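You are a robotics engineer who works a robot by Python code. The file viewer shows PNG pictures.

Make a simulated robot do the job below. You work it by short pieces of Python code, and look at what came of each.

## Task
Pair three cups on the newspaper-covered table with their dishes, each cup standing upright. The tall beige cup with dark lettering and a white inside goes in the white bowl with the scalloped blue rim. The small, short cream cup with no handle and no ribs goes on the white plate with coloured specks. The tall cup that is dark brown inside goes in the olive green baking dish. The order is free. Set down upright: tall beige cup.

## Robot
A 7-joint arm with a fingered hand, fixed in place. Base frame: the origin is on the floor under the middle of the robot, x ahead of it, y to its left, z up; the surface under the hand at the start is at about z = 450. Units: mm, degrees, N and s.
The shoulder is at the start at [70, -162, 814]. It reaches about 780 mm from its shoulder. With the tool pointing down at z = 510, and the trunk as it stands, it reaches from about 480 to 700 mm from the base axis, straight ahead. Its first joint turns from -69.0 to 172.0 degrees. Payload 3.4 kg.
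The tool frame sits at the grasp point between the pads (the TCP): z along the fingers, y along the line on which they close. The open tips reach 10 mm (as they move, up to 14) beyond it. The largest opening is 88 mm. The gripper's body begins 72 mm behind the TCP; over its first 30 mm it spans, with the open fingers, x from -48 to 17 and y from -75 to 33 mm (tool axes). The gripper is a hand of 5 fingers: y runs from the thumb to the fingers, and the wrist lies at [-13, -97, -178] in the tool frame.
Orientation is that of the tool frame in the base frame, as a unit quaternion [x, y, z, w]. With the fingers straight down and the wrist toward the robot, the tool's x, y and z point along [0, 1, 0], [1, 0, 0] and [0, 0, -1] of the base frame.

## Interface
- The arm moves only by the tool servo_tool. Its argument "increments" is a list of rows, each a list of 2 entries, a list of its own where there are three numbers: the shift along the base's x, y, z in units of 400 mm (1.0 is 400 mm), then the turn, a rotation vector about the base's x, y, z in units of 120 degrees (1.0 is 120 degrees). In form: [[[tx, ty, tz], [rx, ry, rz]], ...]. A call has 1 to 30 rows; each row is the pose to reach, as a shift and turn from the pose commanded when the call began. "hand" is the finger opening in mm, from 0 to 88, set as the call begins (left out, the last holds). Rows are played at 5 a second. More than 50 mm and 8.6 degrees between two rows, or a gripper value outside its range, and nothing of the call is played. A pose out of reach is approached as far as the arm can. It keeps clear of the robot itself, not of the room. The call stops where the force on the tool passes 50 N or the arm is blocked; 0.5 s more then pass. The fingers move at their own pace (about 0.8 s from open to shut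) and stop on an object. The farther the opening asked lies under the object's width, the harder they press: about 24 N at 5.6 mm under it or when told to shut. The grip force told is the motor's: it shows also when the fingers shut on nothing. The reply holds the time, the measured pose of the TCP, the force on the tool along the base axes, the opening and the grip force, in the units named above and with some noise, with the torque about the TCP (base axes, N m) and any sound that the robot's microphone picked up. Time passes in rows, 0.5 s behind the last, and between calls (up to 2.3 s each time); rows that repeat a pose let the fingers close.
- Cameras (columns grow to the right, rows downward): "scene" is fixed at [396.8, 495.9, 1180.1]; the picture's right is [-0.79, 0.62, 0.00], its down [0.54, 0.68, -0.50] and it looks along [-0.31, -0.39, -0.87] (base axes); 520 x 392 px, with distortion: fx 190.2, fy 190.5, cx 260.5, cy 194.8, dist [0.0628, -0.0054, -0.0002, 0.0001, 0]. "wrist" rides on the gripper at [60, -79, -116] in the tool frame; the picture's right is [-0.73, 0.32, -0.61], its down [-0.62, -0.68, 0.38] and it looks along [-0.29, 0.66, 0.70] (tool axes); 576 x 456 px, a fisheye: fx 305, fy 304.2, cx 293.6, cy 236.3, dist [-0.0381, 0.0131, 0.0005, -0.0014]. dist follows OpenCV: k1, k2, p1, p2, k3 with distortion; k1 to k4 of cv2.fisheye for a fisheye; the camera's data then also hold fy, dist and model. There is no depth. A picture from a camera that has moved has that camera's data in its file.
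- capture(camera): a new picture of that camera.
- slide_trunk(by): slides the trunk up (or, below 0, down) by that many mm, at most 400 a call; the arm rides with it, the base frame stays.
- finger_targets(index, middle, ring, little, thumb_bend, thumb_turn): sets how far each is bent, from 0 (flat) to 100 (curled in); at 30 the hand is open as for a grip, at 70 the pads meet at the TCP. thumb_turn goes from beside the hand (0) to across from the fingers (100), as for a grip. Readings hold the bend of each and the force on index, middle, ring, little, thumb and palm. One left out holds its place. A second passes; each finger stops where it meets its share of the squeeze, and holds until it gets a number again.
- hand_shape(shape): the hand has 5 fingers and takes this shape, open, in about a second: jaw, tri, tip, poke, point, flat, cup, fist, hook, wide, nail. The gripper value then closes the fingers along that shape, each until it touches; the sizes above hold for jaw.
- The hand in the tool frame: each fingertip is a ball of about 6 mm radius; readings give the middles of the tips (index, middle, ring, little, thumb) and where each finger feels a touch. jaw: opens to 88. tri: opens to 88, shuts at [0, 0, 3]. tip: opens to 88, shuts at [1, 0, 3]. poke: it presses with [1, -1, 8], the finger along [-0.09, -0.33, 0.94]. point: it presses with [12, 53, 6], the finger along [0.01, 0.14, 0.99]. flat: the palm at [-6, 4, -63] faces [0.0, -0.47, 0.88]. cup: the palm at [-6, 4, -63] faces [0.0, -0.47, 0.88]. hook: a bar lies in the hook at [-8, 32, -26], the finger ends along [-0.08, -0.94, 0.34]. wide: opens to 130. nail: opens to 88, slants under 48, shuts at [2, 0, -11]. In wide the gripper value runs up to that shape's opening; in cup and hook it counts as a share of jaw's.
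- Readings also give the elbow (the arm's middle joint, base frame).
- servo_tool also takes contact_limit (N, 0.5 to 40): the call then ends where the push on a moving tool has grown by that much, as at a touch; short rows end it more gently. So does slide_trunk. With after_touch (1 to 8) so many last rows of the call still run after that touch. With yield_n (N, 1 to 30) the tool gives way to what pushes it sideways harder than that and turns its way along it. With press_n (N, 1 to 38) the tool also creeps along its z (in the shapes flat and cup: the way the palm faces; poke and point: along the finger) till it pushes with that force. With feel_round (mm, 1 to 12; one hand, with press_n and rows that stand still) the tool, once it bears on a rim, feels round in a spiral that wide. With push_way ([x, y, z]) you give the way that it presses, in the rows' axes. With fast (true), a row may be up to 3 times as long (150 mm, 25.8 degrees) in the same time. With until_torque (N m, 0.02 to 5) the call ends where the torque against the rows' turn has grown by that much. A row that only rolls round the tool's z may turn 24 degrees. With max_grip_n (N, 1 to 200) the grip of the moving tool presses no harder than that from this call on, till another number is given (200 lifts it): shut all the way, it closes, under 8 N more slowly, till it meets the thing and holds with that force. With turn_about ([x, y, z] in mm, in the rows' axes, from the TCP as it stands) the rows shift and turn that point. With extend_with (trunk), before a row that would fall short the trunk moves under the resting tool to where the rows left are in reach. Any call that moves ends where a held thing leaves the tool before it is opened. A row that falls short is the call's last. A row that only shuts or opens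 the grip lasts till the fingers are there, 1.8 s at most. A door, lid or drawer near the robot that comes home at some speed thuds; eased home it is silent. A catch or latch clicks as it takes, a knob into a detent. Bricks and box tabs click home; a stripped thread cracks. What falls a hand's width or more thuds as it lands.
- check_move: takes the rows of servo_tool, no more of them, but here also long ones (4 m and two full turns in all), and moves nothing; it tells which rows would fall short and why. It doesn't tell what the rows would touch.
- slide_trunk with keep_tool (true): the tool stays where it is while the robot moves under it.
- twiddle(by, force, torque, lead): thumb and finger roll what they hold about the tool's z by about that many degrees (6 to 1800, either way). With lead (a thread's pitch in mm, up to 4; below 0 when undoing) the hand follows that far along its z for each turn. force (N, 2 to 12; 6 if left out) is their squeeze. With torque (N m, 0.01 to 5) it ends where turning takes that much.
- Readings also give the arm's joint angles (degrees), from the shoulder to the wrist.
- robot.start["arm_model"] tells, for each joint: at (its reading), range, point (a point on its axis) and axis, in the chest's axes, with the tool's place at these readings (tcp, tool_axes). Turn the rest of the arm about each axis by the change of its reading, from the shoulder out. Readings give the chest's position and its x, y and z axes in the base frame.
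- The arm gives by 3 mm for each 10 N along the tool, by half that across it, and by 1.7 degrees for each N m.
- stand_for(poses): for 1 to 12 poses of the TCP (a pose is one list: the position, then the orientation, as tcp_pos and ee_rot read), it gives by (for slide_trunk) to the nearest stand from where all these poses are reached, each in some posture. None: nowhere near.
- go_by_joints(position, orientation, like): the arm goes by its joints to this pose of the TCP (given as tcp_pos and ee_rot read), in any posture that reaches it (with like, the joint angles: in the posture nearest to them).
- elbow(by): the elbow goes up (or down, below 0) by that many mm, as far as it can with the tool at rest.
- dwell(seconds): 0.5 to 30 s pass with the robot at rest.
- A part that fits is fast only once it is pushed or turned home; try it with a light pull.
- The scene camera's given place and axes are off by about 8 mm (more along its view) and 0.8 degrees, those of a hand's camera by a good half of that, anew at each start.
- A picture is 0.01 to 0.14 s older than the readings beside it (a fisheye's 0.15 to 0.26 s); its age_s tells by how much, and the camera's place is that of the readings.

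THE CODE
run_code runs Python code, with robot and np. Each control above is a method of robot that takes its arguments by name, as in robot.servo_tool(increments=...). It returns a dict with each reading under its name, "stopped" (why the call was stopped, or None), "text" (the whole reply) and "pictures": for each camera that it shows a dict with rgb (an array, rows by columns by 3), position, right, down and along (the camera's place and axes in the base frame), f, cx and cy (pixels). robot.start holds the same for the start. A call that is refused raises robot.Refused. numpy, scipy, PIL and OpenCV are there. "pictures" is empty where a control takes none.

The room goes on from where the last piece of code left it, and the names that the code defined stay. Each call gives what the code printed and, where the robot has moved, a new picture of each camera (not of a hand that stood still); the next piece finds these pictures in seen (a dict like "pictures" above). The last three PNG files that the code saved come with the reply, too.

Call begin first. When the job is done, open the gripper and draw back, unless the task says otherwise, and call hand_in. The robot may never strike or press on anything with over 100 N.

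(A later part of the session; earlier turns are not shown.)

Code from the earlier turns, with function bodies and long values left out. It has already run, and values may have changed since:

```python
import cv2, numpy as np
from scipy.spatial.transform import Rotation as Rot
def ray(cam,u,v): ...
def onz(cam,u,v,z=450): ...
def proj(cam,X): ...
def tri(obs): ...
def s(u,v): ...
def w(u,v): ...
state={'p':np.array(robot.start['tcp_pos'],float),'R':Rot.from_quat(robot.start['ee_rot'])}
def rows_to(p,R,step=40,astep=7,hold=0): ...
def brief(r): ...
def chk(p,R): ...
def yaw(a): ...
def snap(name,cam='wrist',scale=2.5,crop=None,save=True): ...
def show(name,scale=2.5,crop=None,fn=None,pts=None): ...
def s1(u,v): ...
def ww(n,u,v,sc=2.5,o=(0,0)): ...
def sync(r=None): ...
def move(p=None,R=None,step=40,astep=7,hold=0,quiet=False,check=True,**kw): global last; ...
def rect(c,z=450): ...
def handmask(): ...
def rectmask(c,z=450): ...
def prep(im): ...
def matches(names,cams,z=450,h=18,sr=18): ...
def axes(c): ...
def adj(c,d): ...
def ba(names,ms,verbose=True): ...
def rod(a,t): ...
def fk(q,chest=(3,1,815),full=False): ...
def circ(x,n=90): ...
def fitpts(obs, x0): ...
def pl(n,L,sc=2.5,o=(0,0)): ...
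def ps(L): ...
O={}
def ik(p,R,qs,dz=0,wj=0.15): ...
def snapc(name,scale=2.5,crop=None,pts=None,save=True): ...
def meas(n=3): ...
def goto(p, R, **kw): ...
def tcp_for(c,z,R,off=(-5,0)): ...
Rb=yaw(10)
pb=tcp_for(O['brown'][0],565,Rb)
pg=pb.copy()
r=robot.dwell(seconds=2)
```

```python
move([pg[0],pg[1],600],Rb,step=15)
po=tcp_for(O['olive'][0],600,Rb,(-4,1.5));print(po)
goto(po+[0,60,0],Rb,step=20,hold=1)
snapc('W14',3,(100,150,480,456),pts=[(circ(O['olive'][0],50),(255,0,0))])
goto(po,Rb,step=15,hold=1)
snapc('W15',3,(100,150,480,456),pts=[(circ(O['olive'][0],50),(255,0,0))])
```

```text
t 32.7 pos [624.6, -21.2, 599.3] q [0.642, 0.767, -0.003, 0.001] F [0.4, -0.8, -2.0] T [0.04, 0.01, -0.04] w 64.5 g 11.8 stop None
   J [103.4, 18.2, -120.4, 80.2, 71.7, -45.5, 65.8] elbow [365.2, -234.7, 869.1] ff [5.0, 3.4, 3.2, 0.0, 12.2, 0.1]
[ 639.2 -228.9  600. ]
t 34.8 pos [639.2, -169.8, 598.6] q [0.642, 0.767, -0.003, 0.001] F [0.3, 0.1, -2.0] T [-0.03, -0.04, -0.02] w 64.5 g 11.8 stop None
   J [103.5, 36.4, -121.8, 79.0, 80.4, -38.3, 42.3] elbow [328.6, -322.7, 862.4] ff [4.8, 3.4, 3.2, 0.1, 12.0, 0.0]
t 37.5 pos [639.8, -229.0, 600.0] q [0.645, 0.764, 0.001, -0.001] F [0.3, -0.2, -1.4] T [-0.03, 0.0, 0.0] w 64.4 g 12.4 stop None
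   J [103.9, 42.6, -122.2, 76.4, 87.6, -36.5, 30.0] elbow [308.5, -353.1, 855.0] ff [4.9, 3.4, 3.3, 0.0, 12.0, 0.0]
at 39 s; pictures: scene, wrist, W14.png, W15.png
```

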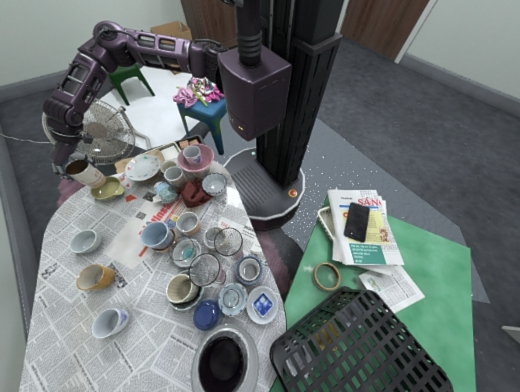

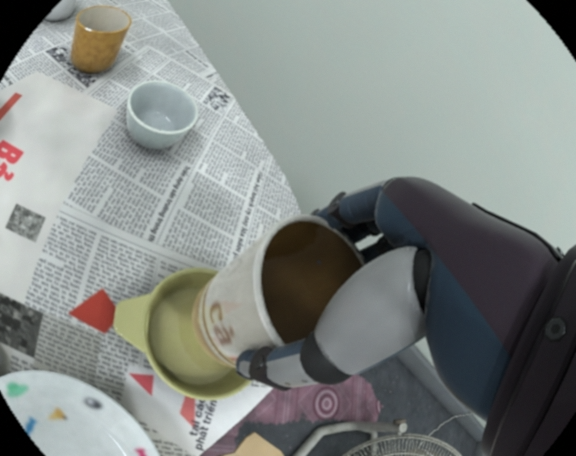

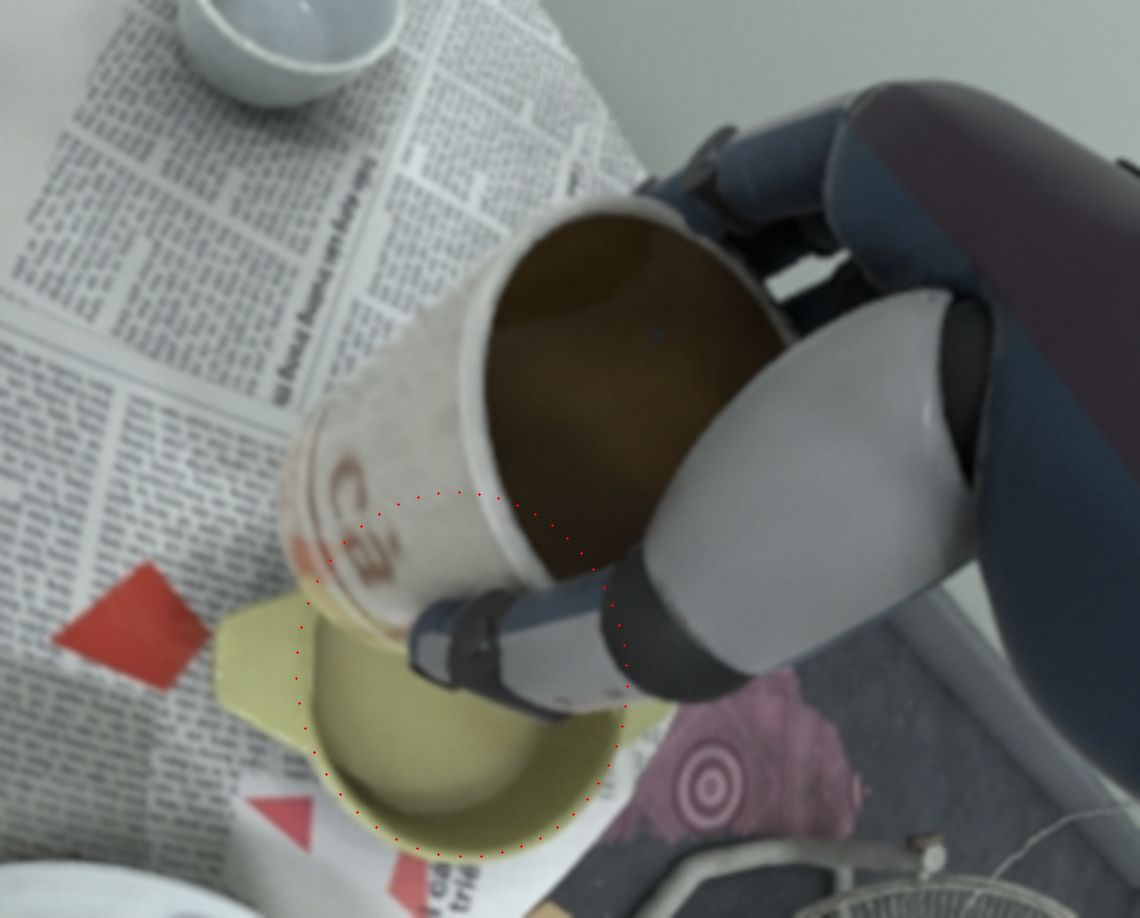

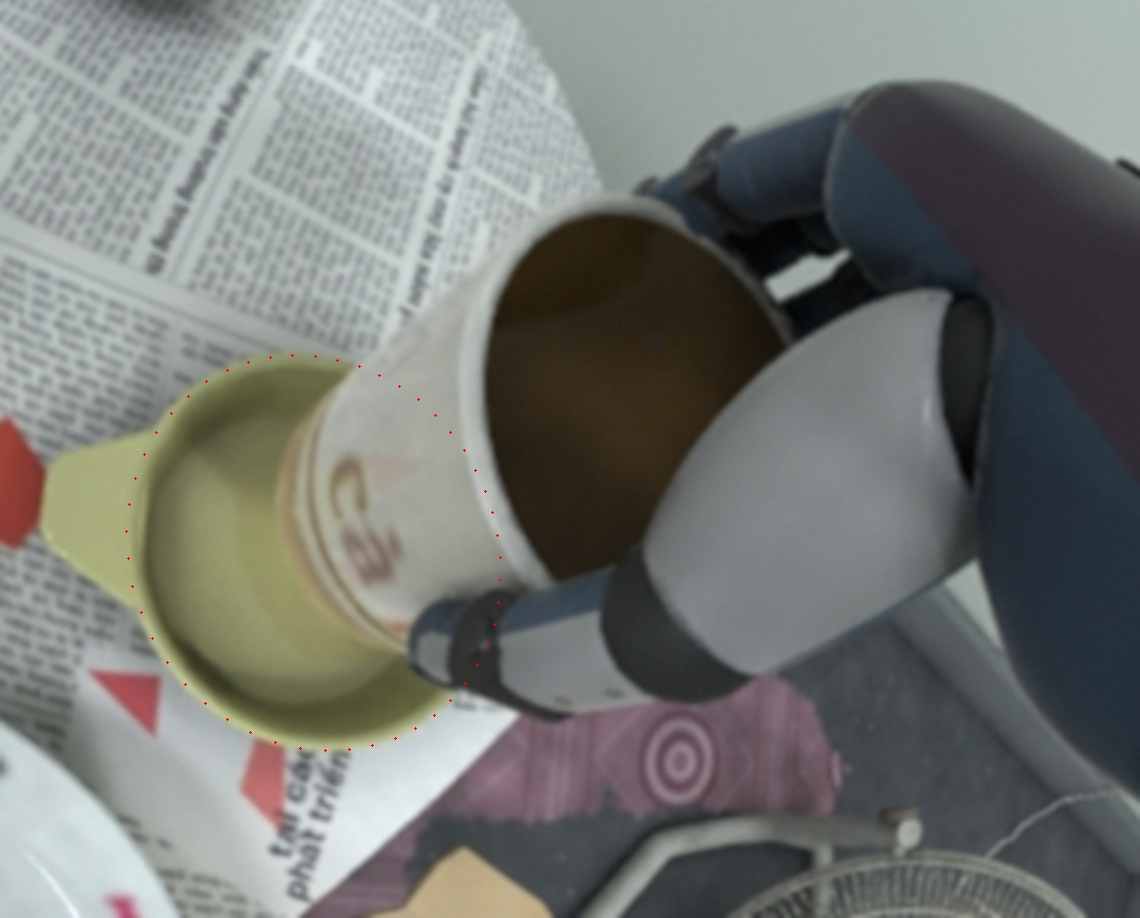

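```python
r=move([po[0],po[1],546],Rb,step=8,hold=1,contact_limit=3)
if not r['stopped']:
    r=move([po[0],po[1],524],Rb,step=1.2,contact_limit=2.0)
r=robot.dwell(seconds=1.5);print(r['text'])
snapc('W16',3,(100,150,480,456),pts=[(circ(O['olive'][0],50),(255,0,0))])
```

```text
t 41.6 pos [639.5, -228.1, 544.9] q [0.642, 0.767, 0.0, -0.002] F [0.6, 0.3, -1.9] T [-0.01, -0.03, -0.02] w 64.4 g 12.1 stop None
   J [98.2, 40.8, -124.6, 73.9, 84.4, -29.9, 32.5] elbow [320.0, -343.7, 831.2] ff [4.9, 3.3, 3.3, 0.1, 11.8, 0.0]
time: 44.9
tcp_pos: [640.0, -229.5, 532.2]
ee_rot: [0.642, 0.767, 0.0, -0.001]
wrist_force: [0.3, 0.9, -0.6]
ft_torque: [-0.05, 0.01, 0.01]
gripper_width: 64.4
grip_force: 11.3
shape: fingers
bend: [37.0, 39.0, 44.0, 32.0, 42.0, 96.0]
finger forces: [5.0, 3.6, 3.3, 0.1, 12.2, 0.0]
fingertips: [[6.8, 43.3, 2.3], [-8.4, 40.1, 3.3], [-24.5, 33.6, 3.8], [-36.8, 46.9, -15.2], [5.3, -36.8, 3.0]]
touch: [[7.1, 37.6, -19.6], [-9.2, 36.5, 4.4], [-20.8, 31.4, 2.9], -, [2.9, -33.3, -19.7]]
joint angles: [96.2, 40.2, -124.4, 72.6, 83.5, -28.7, 32.9]
elbow: [321.5, -344.2, 823.1]
joints allow a turn about the tool's z of: [100.0, 0.0]
trunk travel left (down, up): [-298.0, 642.0]
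chest position: [3.4, 0.2, 812.4]
chest axes: [[1.0, 0.0001, -0.0047], [-0.0001, 1.0, -0.0011], [0.0047, 0.0011, 1.0]]
stopped in row 14: the force on the tool changed by as much as was asked; the commanded pose now lies on the row's line, as far along as the tool got
t 44.9 pos [640.0, -229.5, 532.2] q [0.642, 0.767, 0.0, -0.001] F [0.3, 0.9, -0.6] T [-0.05, 0.01, 0.01] w 64.4 g 11.3 stop stopped in row 14: the force on the tool changed by as much as was asked; the commanded pose now lies on the row's line, as far along as the tool got
   J [96.2, 40.2, -124.4, 72.6, 83.5, -28.7, 32.9] elbow [321.5, -344.2, 823.1] ff [5.0, 3.6, 3.3, 0.1, 12.2, 0.0]
time: 46.4
tcp_pos: [639.9, -229.8, 532.9]
ee_rot: [0.642, 0.767, 0.0, -0.002]
wrist_force: [0.2, 0.0, -1.9]
mean force: [0.04, -0.45, -1.5]
ft_torque: [-0.01, -0.03, -0.03]
gripper_width: 64.9
grip_force: 10.8
shape: fingers
bend: [36.0, 39.0, 44.0, 32.0, 42.0, 96.0]
finger forces: [4.3, 3.3, 3.2, 0.0, 10.9, 0.0]
fingertips: [[6.8, 43.3, 2.3], [-8.4, 40.1, 3.3], [-24.5, 33.6, 3.8], [-36.8, 46.9, -15.2], [5.3, -36.8, 3.0]]
touch: [[6.6, 36.7, -20.4], [-9.0, 35.6, 3.7], [-21.2, 30.1, 2.7], -, [3.1, -34.0, -20.2]]
joint angles: [96.2, 40.4, -124.3, 72.6, 83.6, -28.6, 32.6]
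elbow: [323.0, -344.6, 823.4]
trunk travel left (down, up): [-298.0, 642.0]
chest position: [3.4, 0.2, 812.5]
chest axes: [[1.0, 0.0001, -0.0048], [-0.0001, 1.0, -0.0011], [0.0048, 0.0011, 1.0]]
at 47 s; pictures: scene, wrist, W16.png
```

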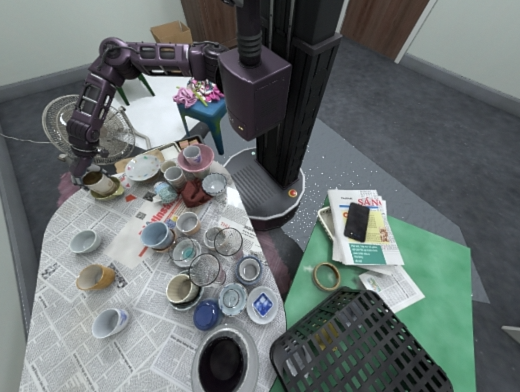

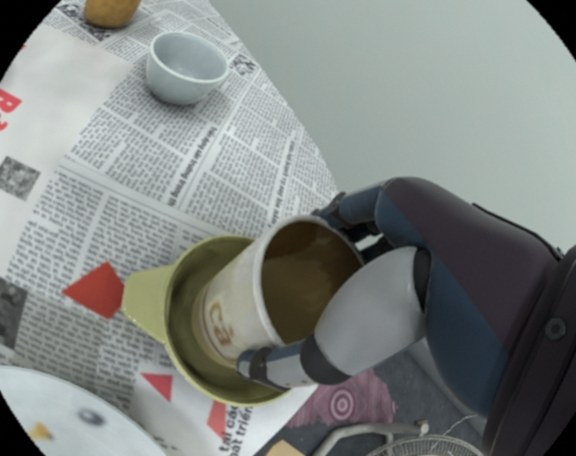

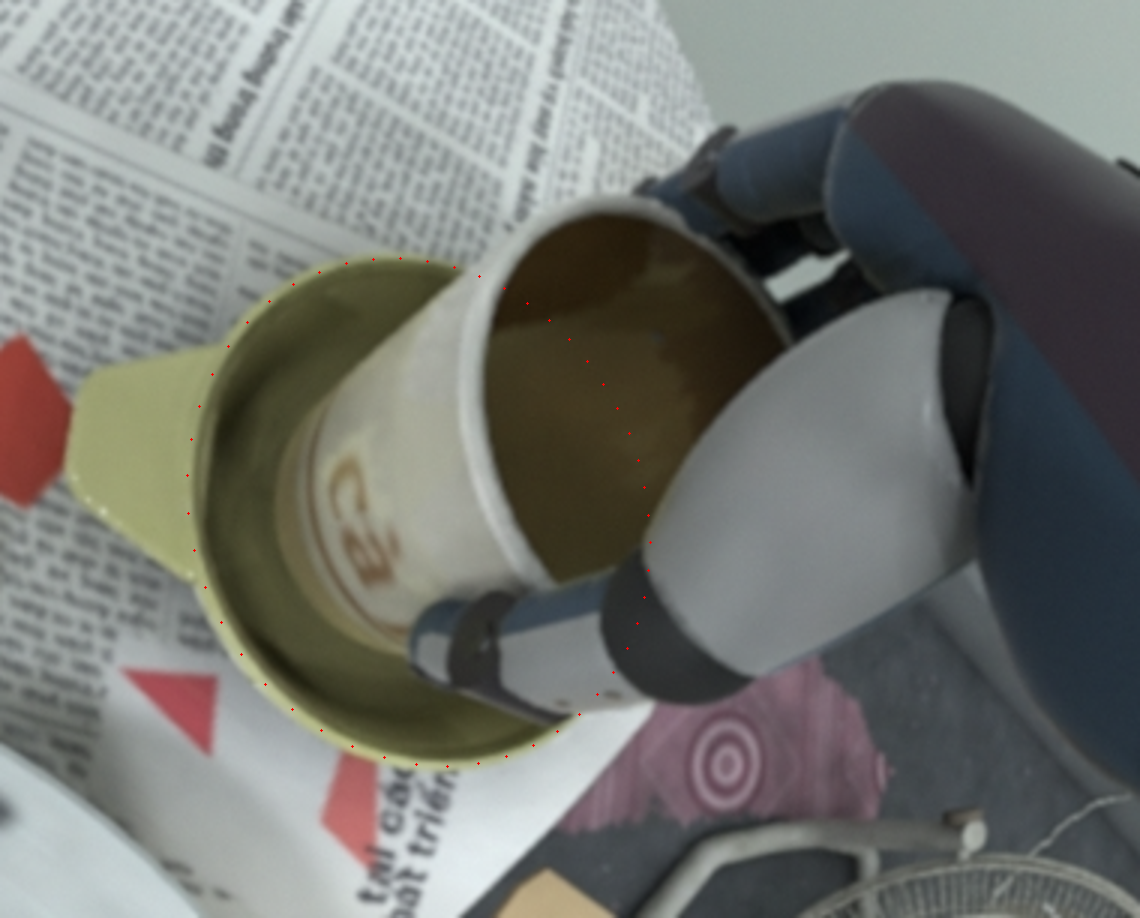

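```python
def settle(maxn=6,d=0.6,target=0.2):
    for i in range(maxn):
        r=move(state['p']-[0,0,d],hold=1,quiet=True,check=False)
        r=robot.dwell(seconds=1.0);print(r['tcp_pos'],r['mean force'],r['finger forces'])
        if r['mean force'][2]>target: break
    return r
r=settle()
```

```text
[639.8, -229.6, 532.6] [0.08, 0.24, 0.33] [4.3, 3.2, 3.0, 0.0, 11.0, 0.0]
at 48 s; pictures: scene, wrist
```

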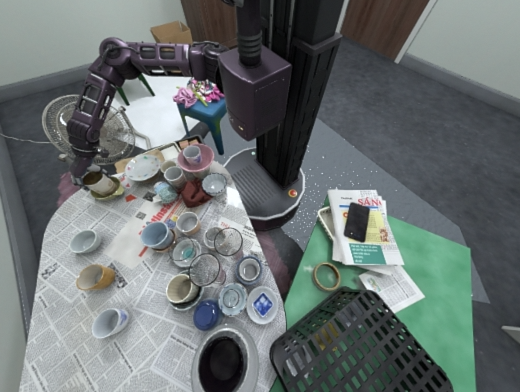

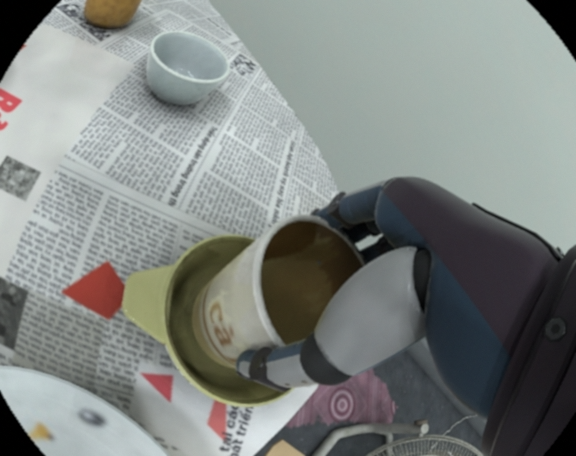

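```python
r=robot.finger_targets(index=30,middle=30,ring=30,little=30,thumb_bend=30);print(r['text'])
if max(r['finger forces'])<0.8:
    r=move(state['p']+[0,0,40],step=6,contact_limit=3)
    if not r['stopped']: r=move(state['p']+[0,0,70],step=20,hold=1,hand=88)
print(r['shape'])
snapc('W17',2.5,pts=[(circ([641.4,-232.6,551.5,36.5],50),(255,0,0))])
```

```text
time: 49.4
tcp_pos: [639.5, -229.6, 533.2]
ee_rot: [0.642, 0.767, -0.001, -0.002]
wrist_force: [-0.1, 0.2, 2.6]
mean force: [-0.25, 0.77, 0.95]
ft_torque: [-0.03, 0.07, 0.01]
gripper_width: 77.9
grip_force: 4.4
shape: fingers
bend: [33.0, 30.0, 36.0, 32.0, 32.0, 97.0]
finger forces: [4.1, 0.1, 0.0, 0.0, 5.0, 0.0]
fingertips: [[7.3, 46.8, 3.1], [-9.9, 49.4, 4.9], [-24.1, 42.6, 2.1], [-36.8, 46.9, -15.2], [0.0, -45.9, 2.3]]
touch: [[7.2, 36.9, -20.7], -, -, -, [1.2, -34.0, -19.1]]
joint angles: [96.2, 40.4, -124.3, 72.7, 83.6, -28.7, 32.7]
elbow: [323.0, -344.6, 823.4]
trunk travel left (down, up): [-298.0, 642.0]
chest position: [3.1, 0.3, 812.5]
chest axes: [[1.0, 0.0001, -0.0043], [-0.0001, 1.0, -0.0012], [0.0043, 0.0012, 1.0]]
fingers
at 50 s; pictures: scene, wrist, W17.png
```

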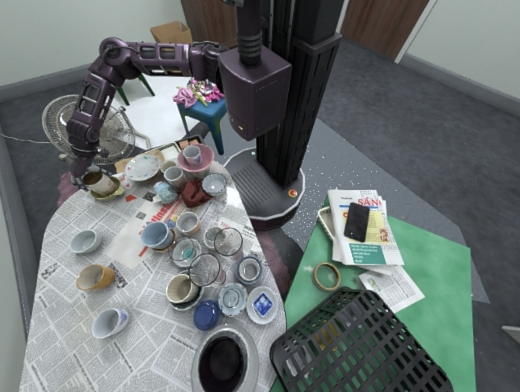

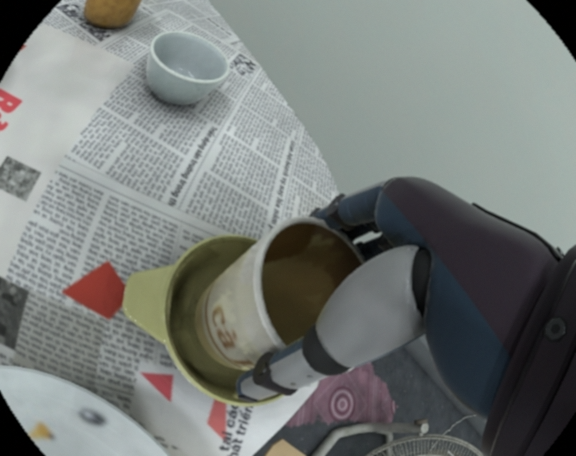

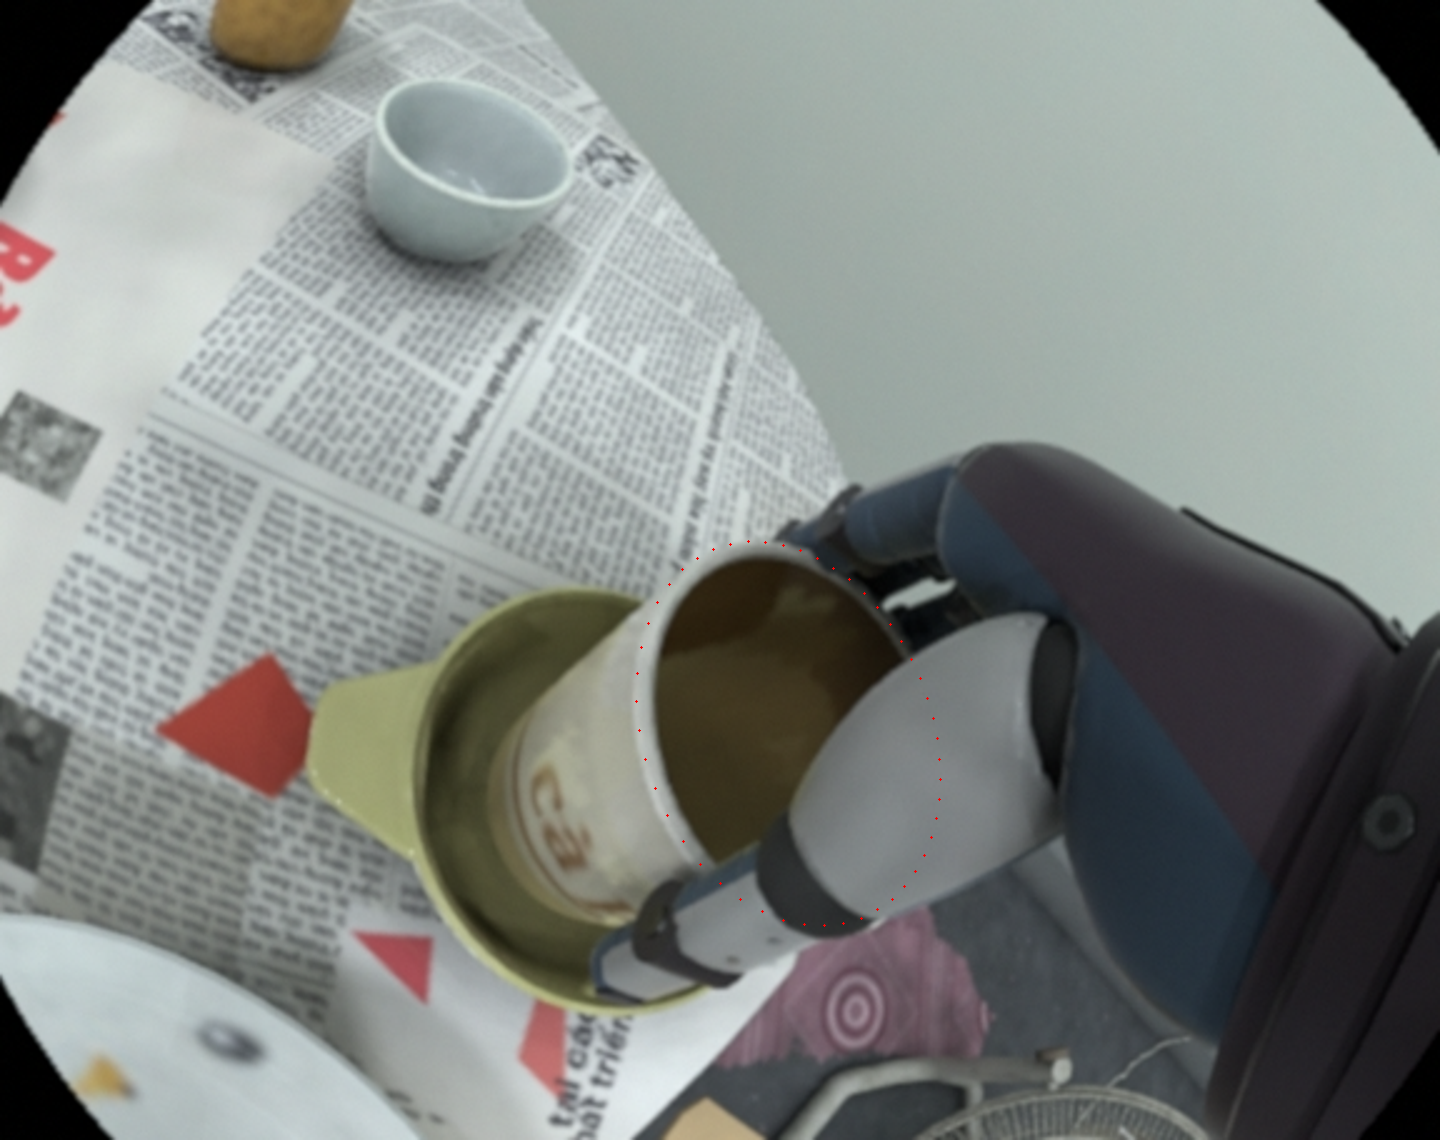

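```python
r=robot.finger_targets(index=18,middle=18,ring=18,little=18,thumb_bend=15);print(r['text'])
r=robot.dwell(seconds=0.7);print(r['finger forces'],r['fingertips'],r['mean force'])
if max(r['finger forces'])<0.5:
    r=move(state['p']+[0,0,40],step=6,contact_limit=3)
    if not r['stopped']: r=move(state['p']+[0,0,70],step=20,hold=1)
snapc('W17',2.5,pts=[(circ([641.4,-232.6,551.5,36.5],50),(255,0,0))])
```

```text
time: 51.1
tcp_pos: [639.7, -229.7, 532.4]
ee_rot: [0.642, 0.767, 0.0, -0.002]
wrist_force: [0.8, 0.0, 0.2]
mean force: [0.06, 0.13, 0.61]
ft_torque: [0.01, -0.02, 0.01]
gripper_width: 107.5
grip_force: 0.1
shape: fingers
bend: [17.0, 18.0, 19.0, 23.0, 11.0, 99.0]
finger forces: [0.0, 0.0, 0.1, 0.0, 0.1, 0.0]
fingertips: [[7.0, 65.0, -5.2], [-8.6, 67.2, -1.3], [-24.3, 63.9, -4.6], [-39.3, 52.0, -19.1], [-1.8, -58.1, -1.8]]
joint angles: [96.2, 40.4, -124.3, 72.6, 83.5, -28.6, 32.7]
elbow: [323.0, -344.6, 823.4]
trunk travel left (down, up): [-298.0, 642.0]
chest position: [3.3, 0.2, 812.5]
chest axes: [[1.0, 0.0001, -0.0046], [-0.0001, 1.0, -0.0011], [0.0046, 0.0011, 1.0]]
[0.1, 0.1, 0.0, 0.0, 0.1, 0.0] [[7.3, 63.1, -5.3], [-8.6, 67.2, -1.3], [-24.3, 63.9, -4.6], [-39.3, 52.0, -19.1], [-1.8, -60.0, -3.0]] [0.28, 0.26, 0.18]
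t 53.7 pos [639.0, -228.0, 571.8] q [0.642, 0.767, 0.0, -0.002] F [-0.2, -0.9, 0.2] T [0.01, -0.01, 0.01] w 108.9 g 0.1 stop None
   J [100.4, 42.1, -122.3, 75.2, 85.7, -33.6, 30.6] elbow [313.6, -350.8, 841.5] ff [0.0, 0.1, 0.1, 0.1, 0.0, 0.0]
t 55.1 pos [639.2, -229.7, 641.9] q [0.642, 0.767, 0.0, -0.002] F [-0.3, -1.0, -0.6] T [0.02, -0.01, 0.02] w 108.9 g 0.1 stop None
   J [108.7, 43.1, -121.0, 76.7, 92.0, -41.4, 26.2] elbow [302.5, -352.6, 876.4] ff [0.1, 0.0, 0.0, 0.0, 0.0, 0.0]
at 56 s; pictures: scene, wrist, W17.png
```

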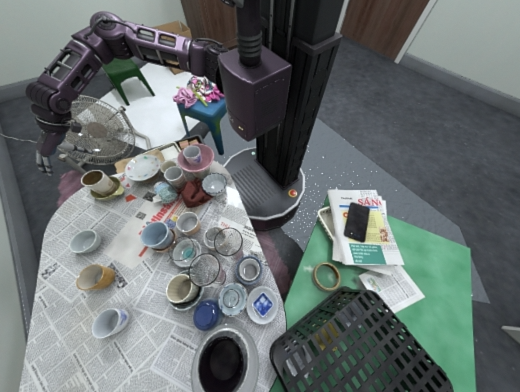

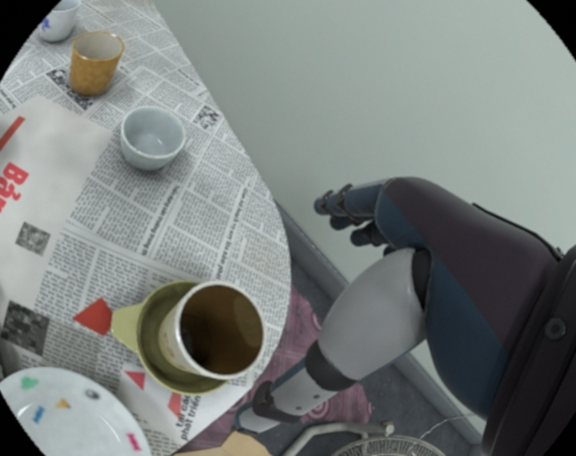

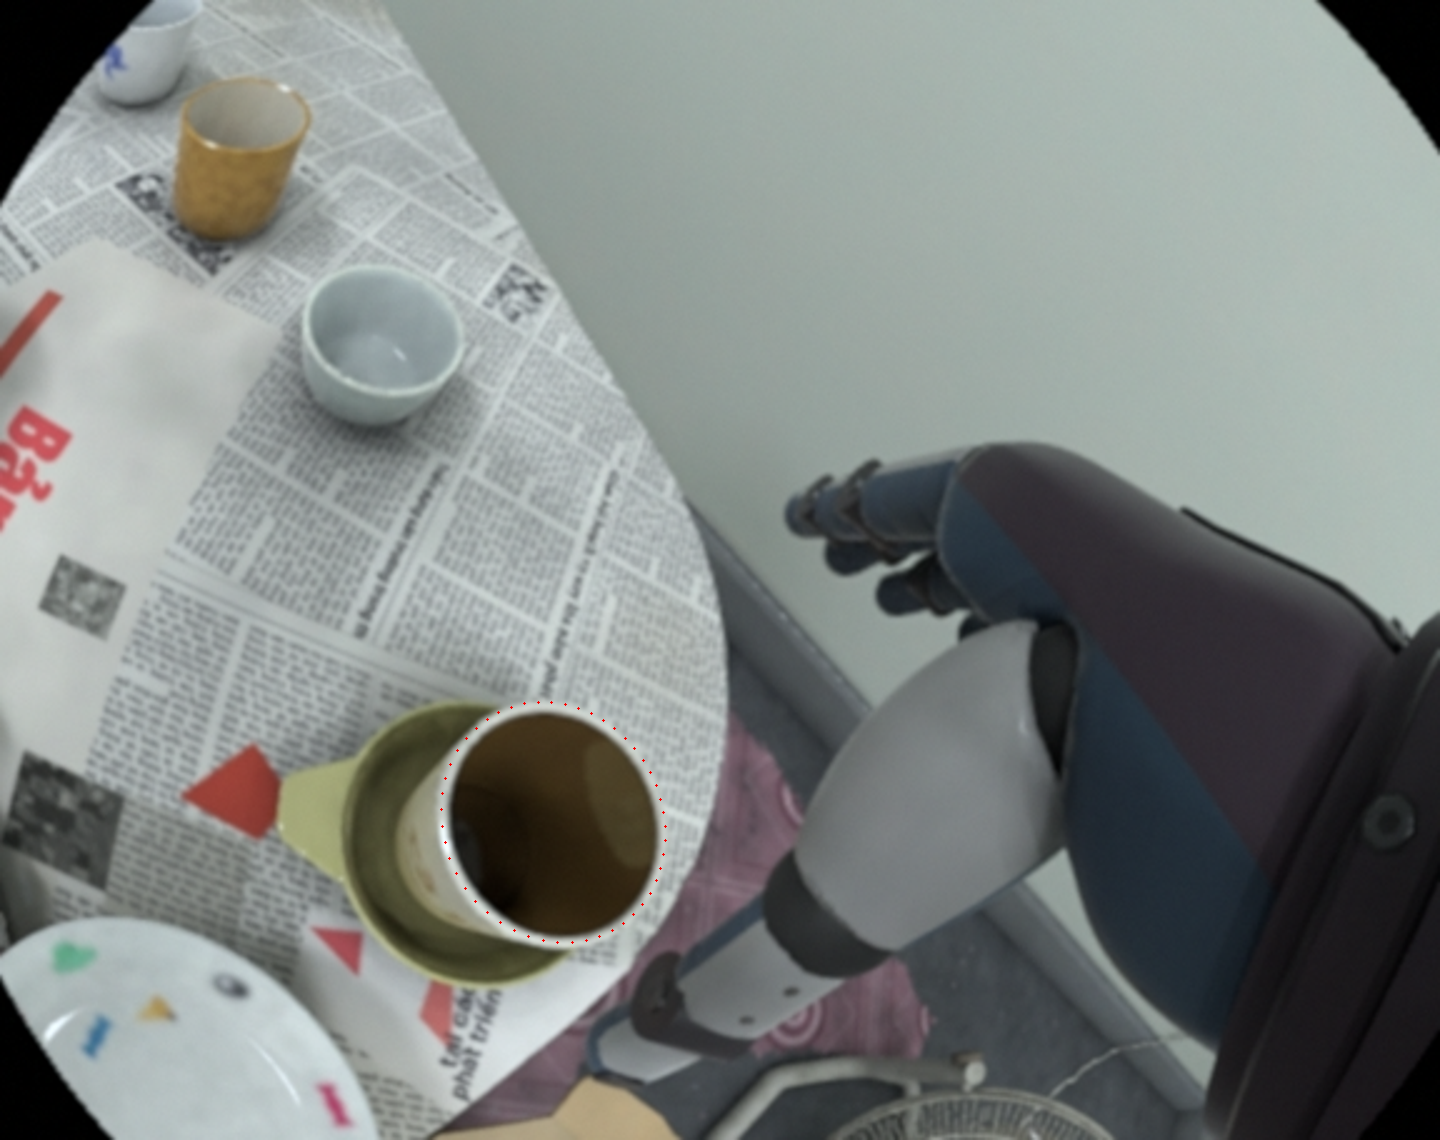

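```python
O['brown2']=(np.array([641,-233,551.5,36.5]),0)
move(state['p']+[0,0,40],step=25)
r=robot.slide_trunk(by=200);brief(r);sync()
r=robot.hand_shape(shape='jaw')
move([450,-230,740],yaw(50))
goto([400,-250,670],yaw(85),hold=2)
allp=lambda:[(circ(v[0],50),(255,0,0)) for k,v in O.items() if k!='brown']
snapc('W18',2.5,pts=allp())
```

```text
t 56.5 pos [639.7, -229.3, 682.4] q [0.642, 0.767, 0.0, -0.002] F [-0.4, -1.0, -0.2] T [0.02, 0.02, 0.0] w 108.9 g 0.0 stop None
   J [112.0, 43.3, -118.3, 75.9, 94.7, -46.8, 23.6] elbow [301.0, -355.8, 888.4] ff [0.0, 0.0, 0.1, 0.1, 0.1, 0.0]
t 59.6 pos [639.4, -228.9, 881.6] q [0.642, 0.767, 0.0, -0.002] F [0.1, 0.2, 0.7] T [-0.01, -0.02, 0.0] w 108.9 g 0.0 stop None
   J [112.9, 43.2, -120.0, 76.3, 95.5, -45.9, 23.7] elbow [299.7, -354.0, 1092.8] ff [0.0, 0.1, 0.0, 0.0, 0.0, 0.0]
t 62.8 pos [449.0, -230.7, 740.1] q [0.34, 0.94, 0.0, 0.002] F [-0.1, 1.2, -0.9] T [0.0, -0.01, -0.03] w 80.0 g 0.0 stop None
   J [102.3, 71.4, -124.6, 112.0, 95.7, -30.9, -17.3] elbow [193.4, -445.4, 1018.6] ff [0.0, 0.0, 0.1, 0.1, 0.0, 0.1]
t 64.7 pos [398.8, -249.7, 670.4] q [0.042, 0.999, 0.002, 0.001] F [0.6, -0.7, -0.5] T [-0.01, -0.01, -0.02] w 80.0 g 0.1 stop None
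   J [82.9, 70.4, -114.7, 99.7, 125.3, -44.0, -81.4] elbow [195.2, -441.6, 983.6] ff [0.1, 0.0, 0.0, 0.0, 0.0, 0.0]
at 67 s; pictures: scene, wrist, W18.png
```

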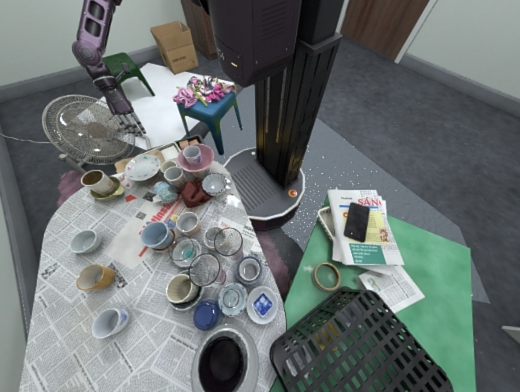

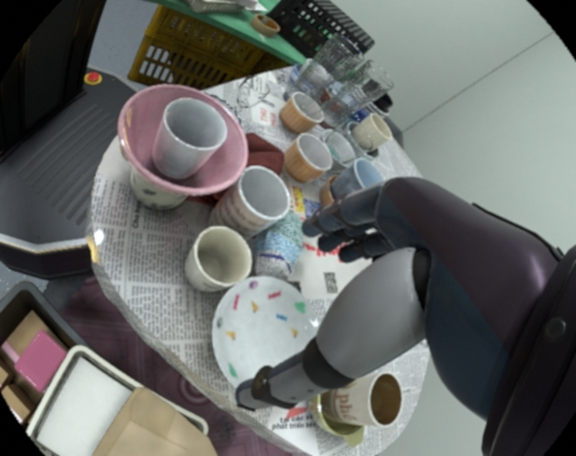

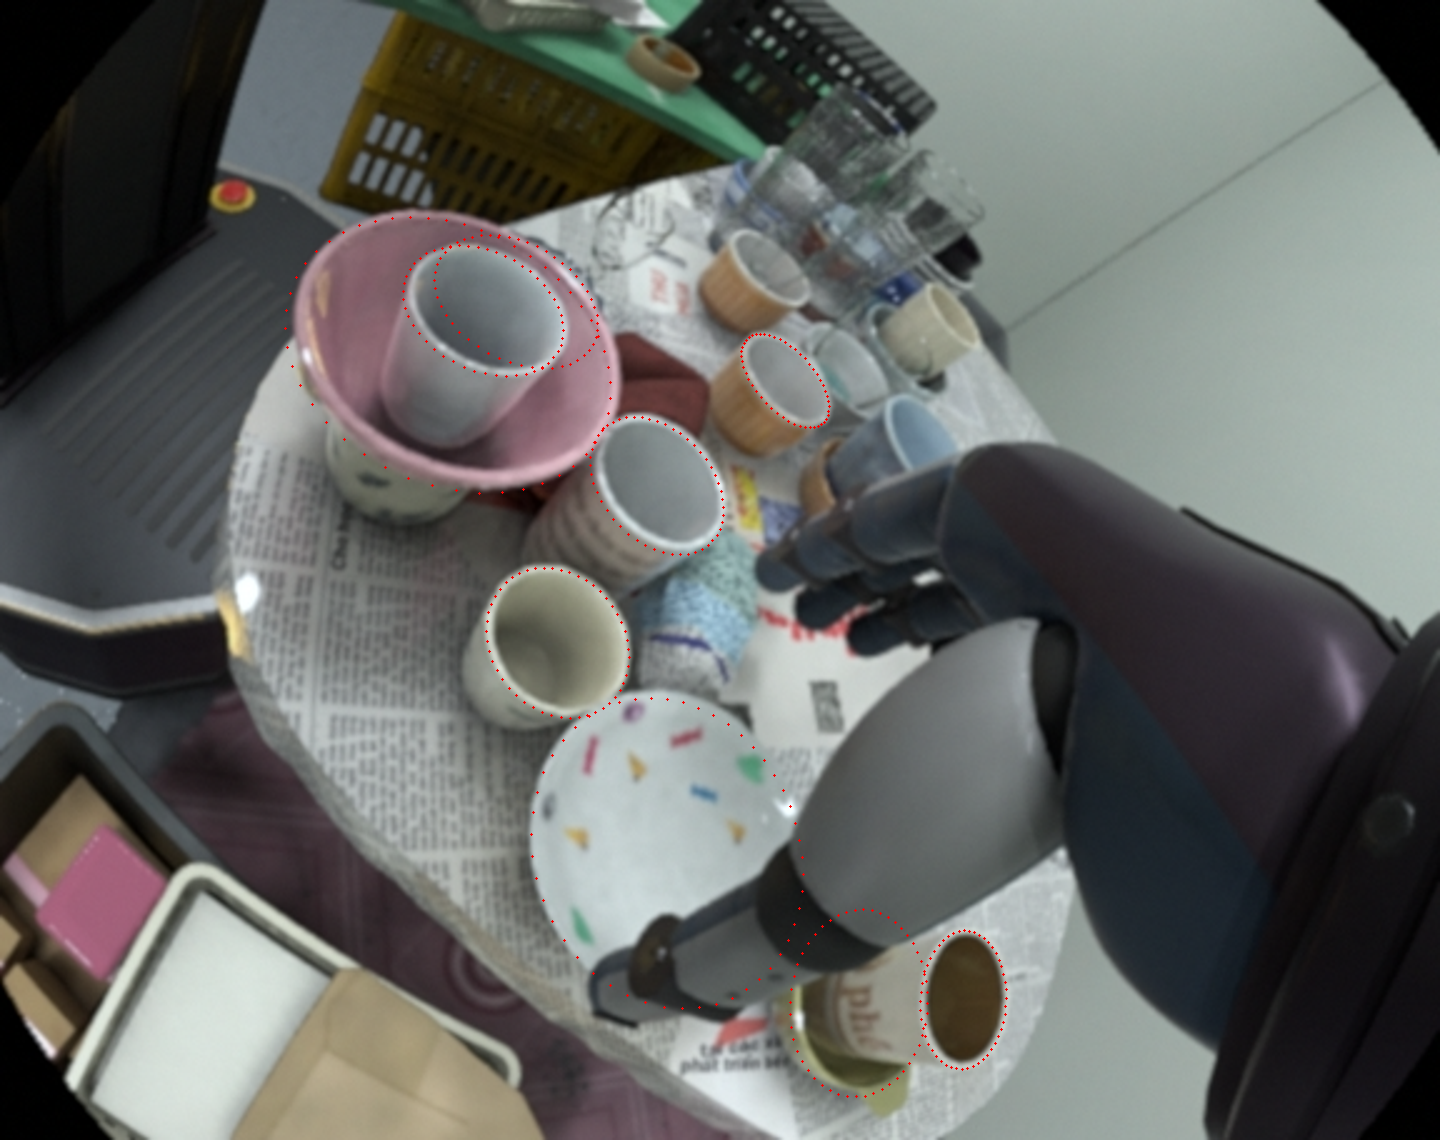

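```python
show('W18c',7,(170,130,320,310),'a.png')
goto([440,-120,640],yaw(85),hold=2)
snapc('W19',4,(40,140,380,456),pts=allp())
goto([410,-78,610],yaw(85),hold=2)
snapc('W20',4,(40,140,380,456),pts=allp())
```

```text
t 70.2 pos [439.8, -119.6, 638.8] q [0.044, 0.999, -0.003, -0.001] F [0.2, 0.2, -0.3] T [0.01, -0.02, -0.01] w 80.0 g 0.0 stop None
   J [82.8, 47.5, -120.5, 96.7, 119.3, -28.6, -62.1] elbow [291.7, -374.1, 968.6] ff [0.1, 0.0, 0.0, 0.0, 0.0, 0.0]
t 73.9 pos [410.7, -78.7, 610.8] q [0.045, 0.999, 0.0, 0.001] F [-0.1, 0.1, -0.1] T [-0.01, -0.01, -0.02] w 80.0 g 0.0 stop None
   J [82.9, 40.9, -128.4, 101.0, 109.2, -16.5, -48.5] elbow [313.7, -346.6, 964.1] ff [0.0, 0.1, 0.0, 0.0, 0.1, 0.1]
at 76 s; pictures: scene, wrist, a.png, W19.png, W20.png
```

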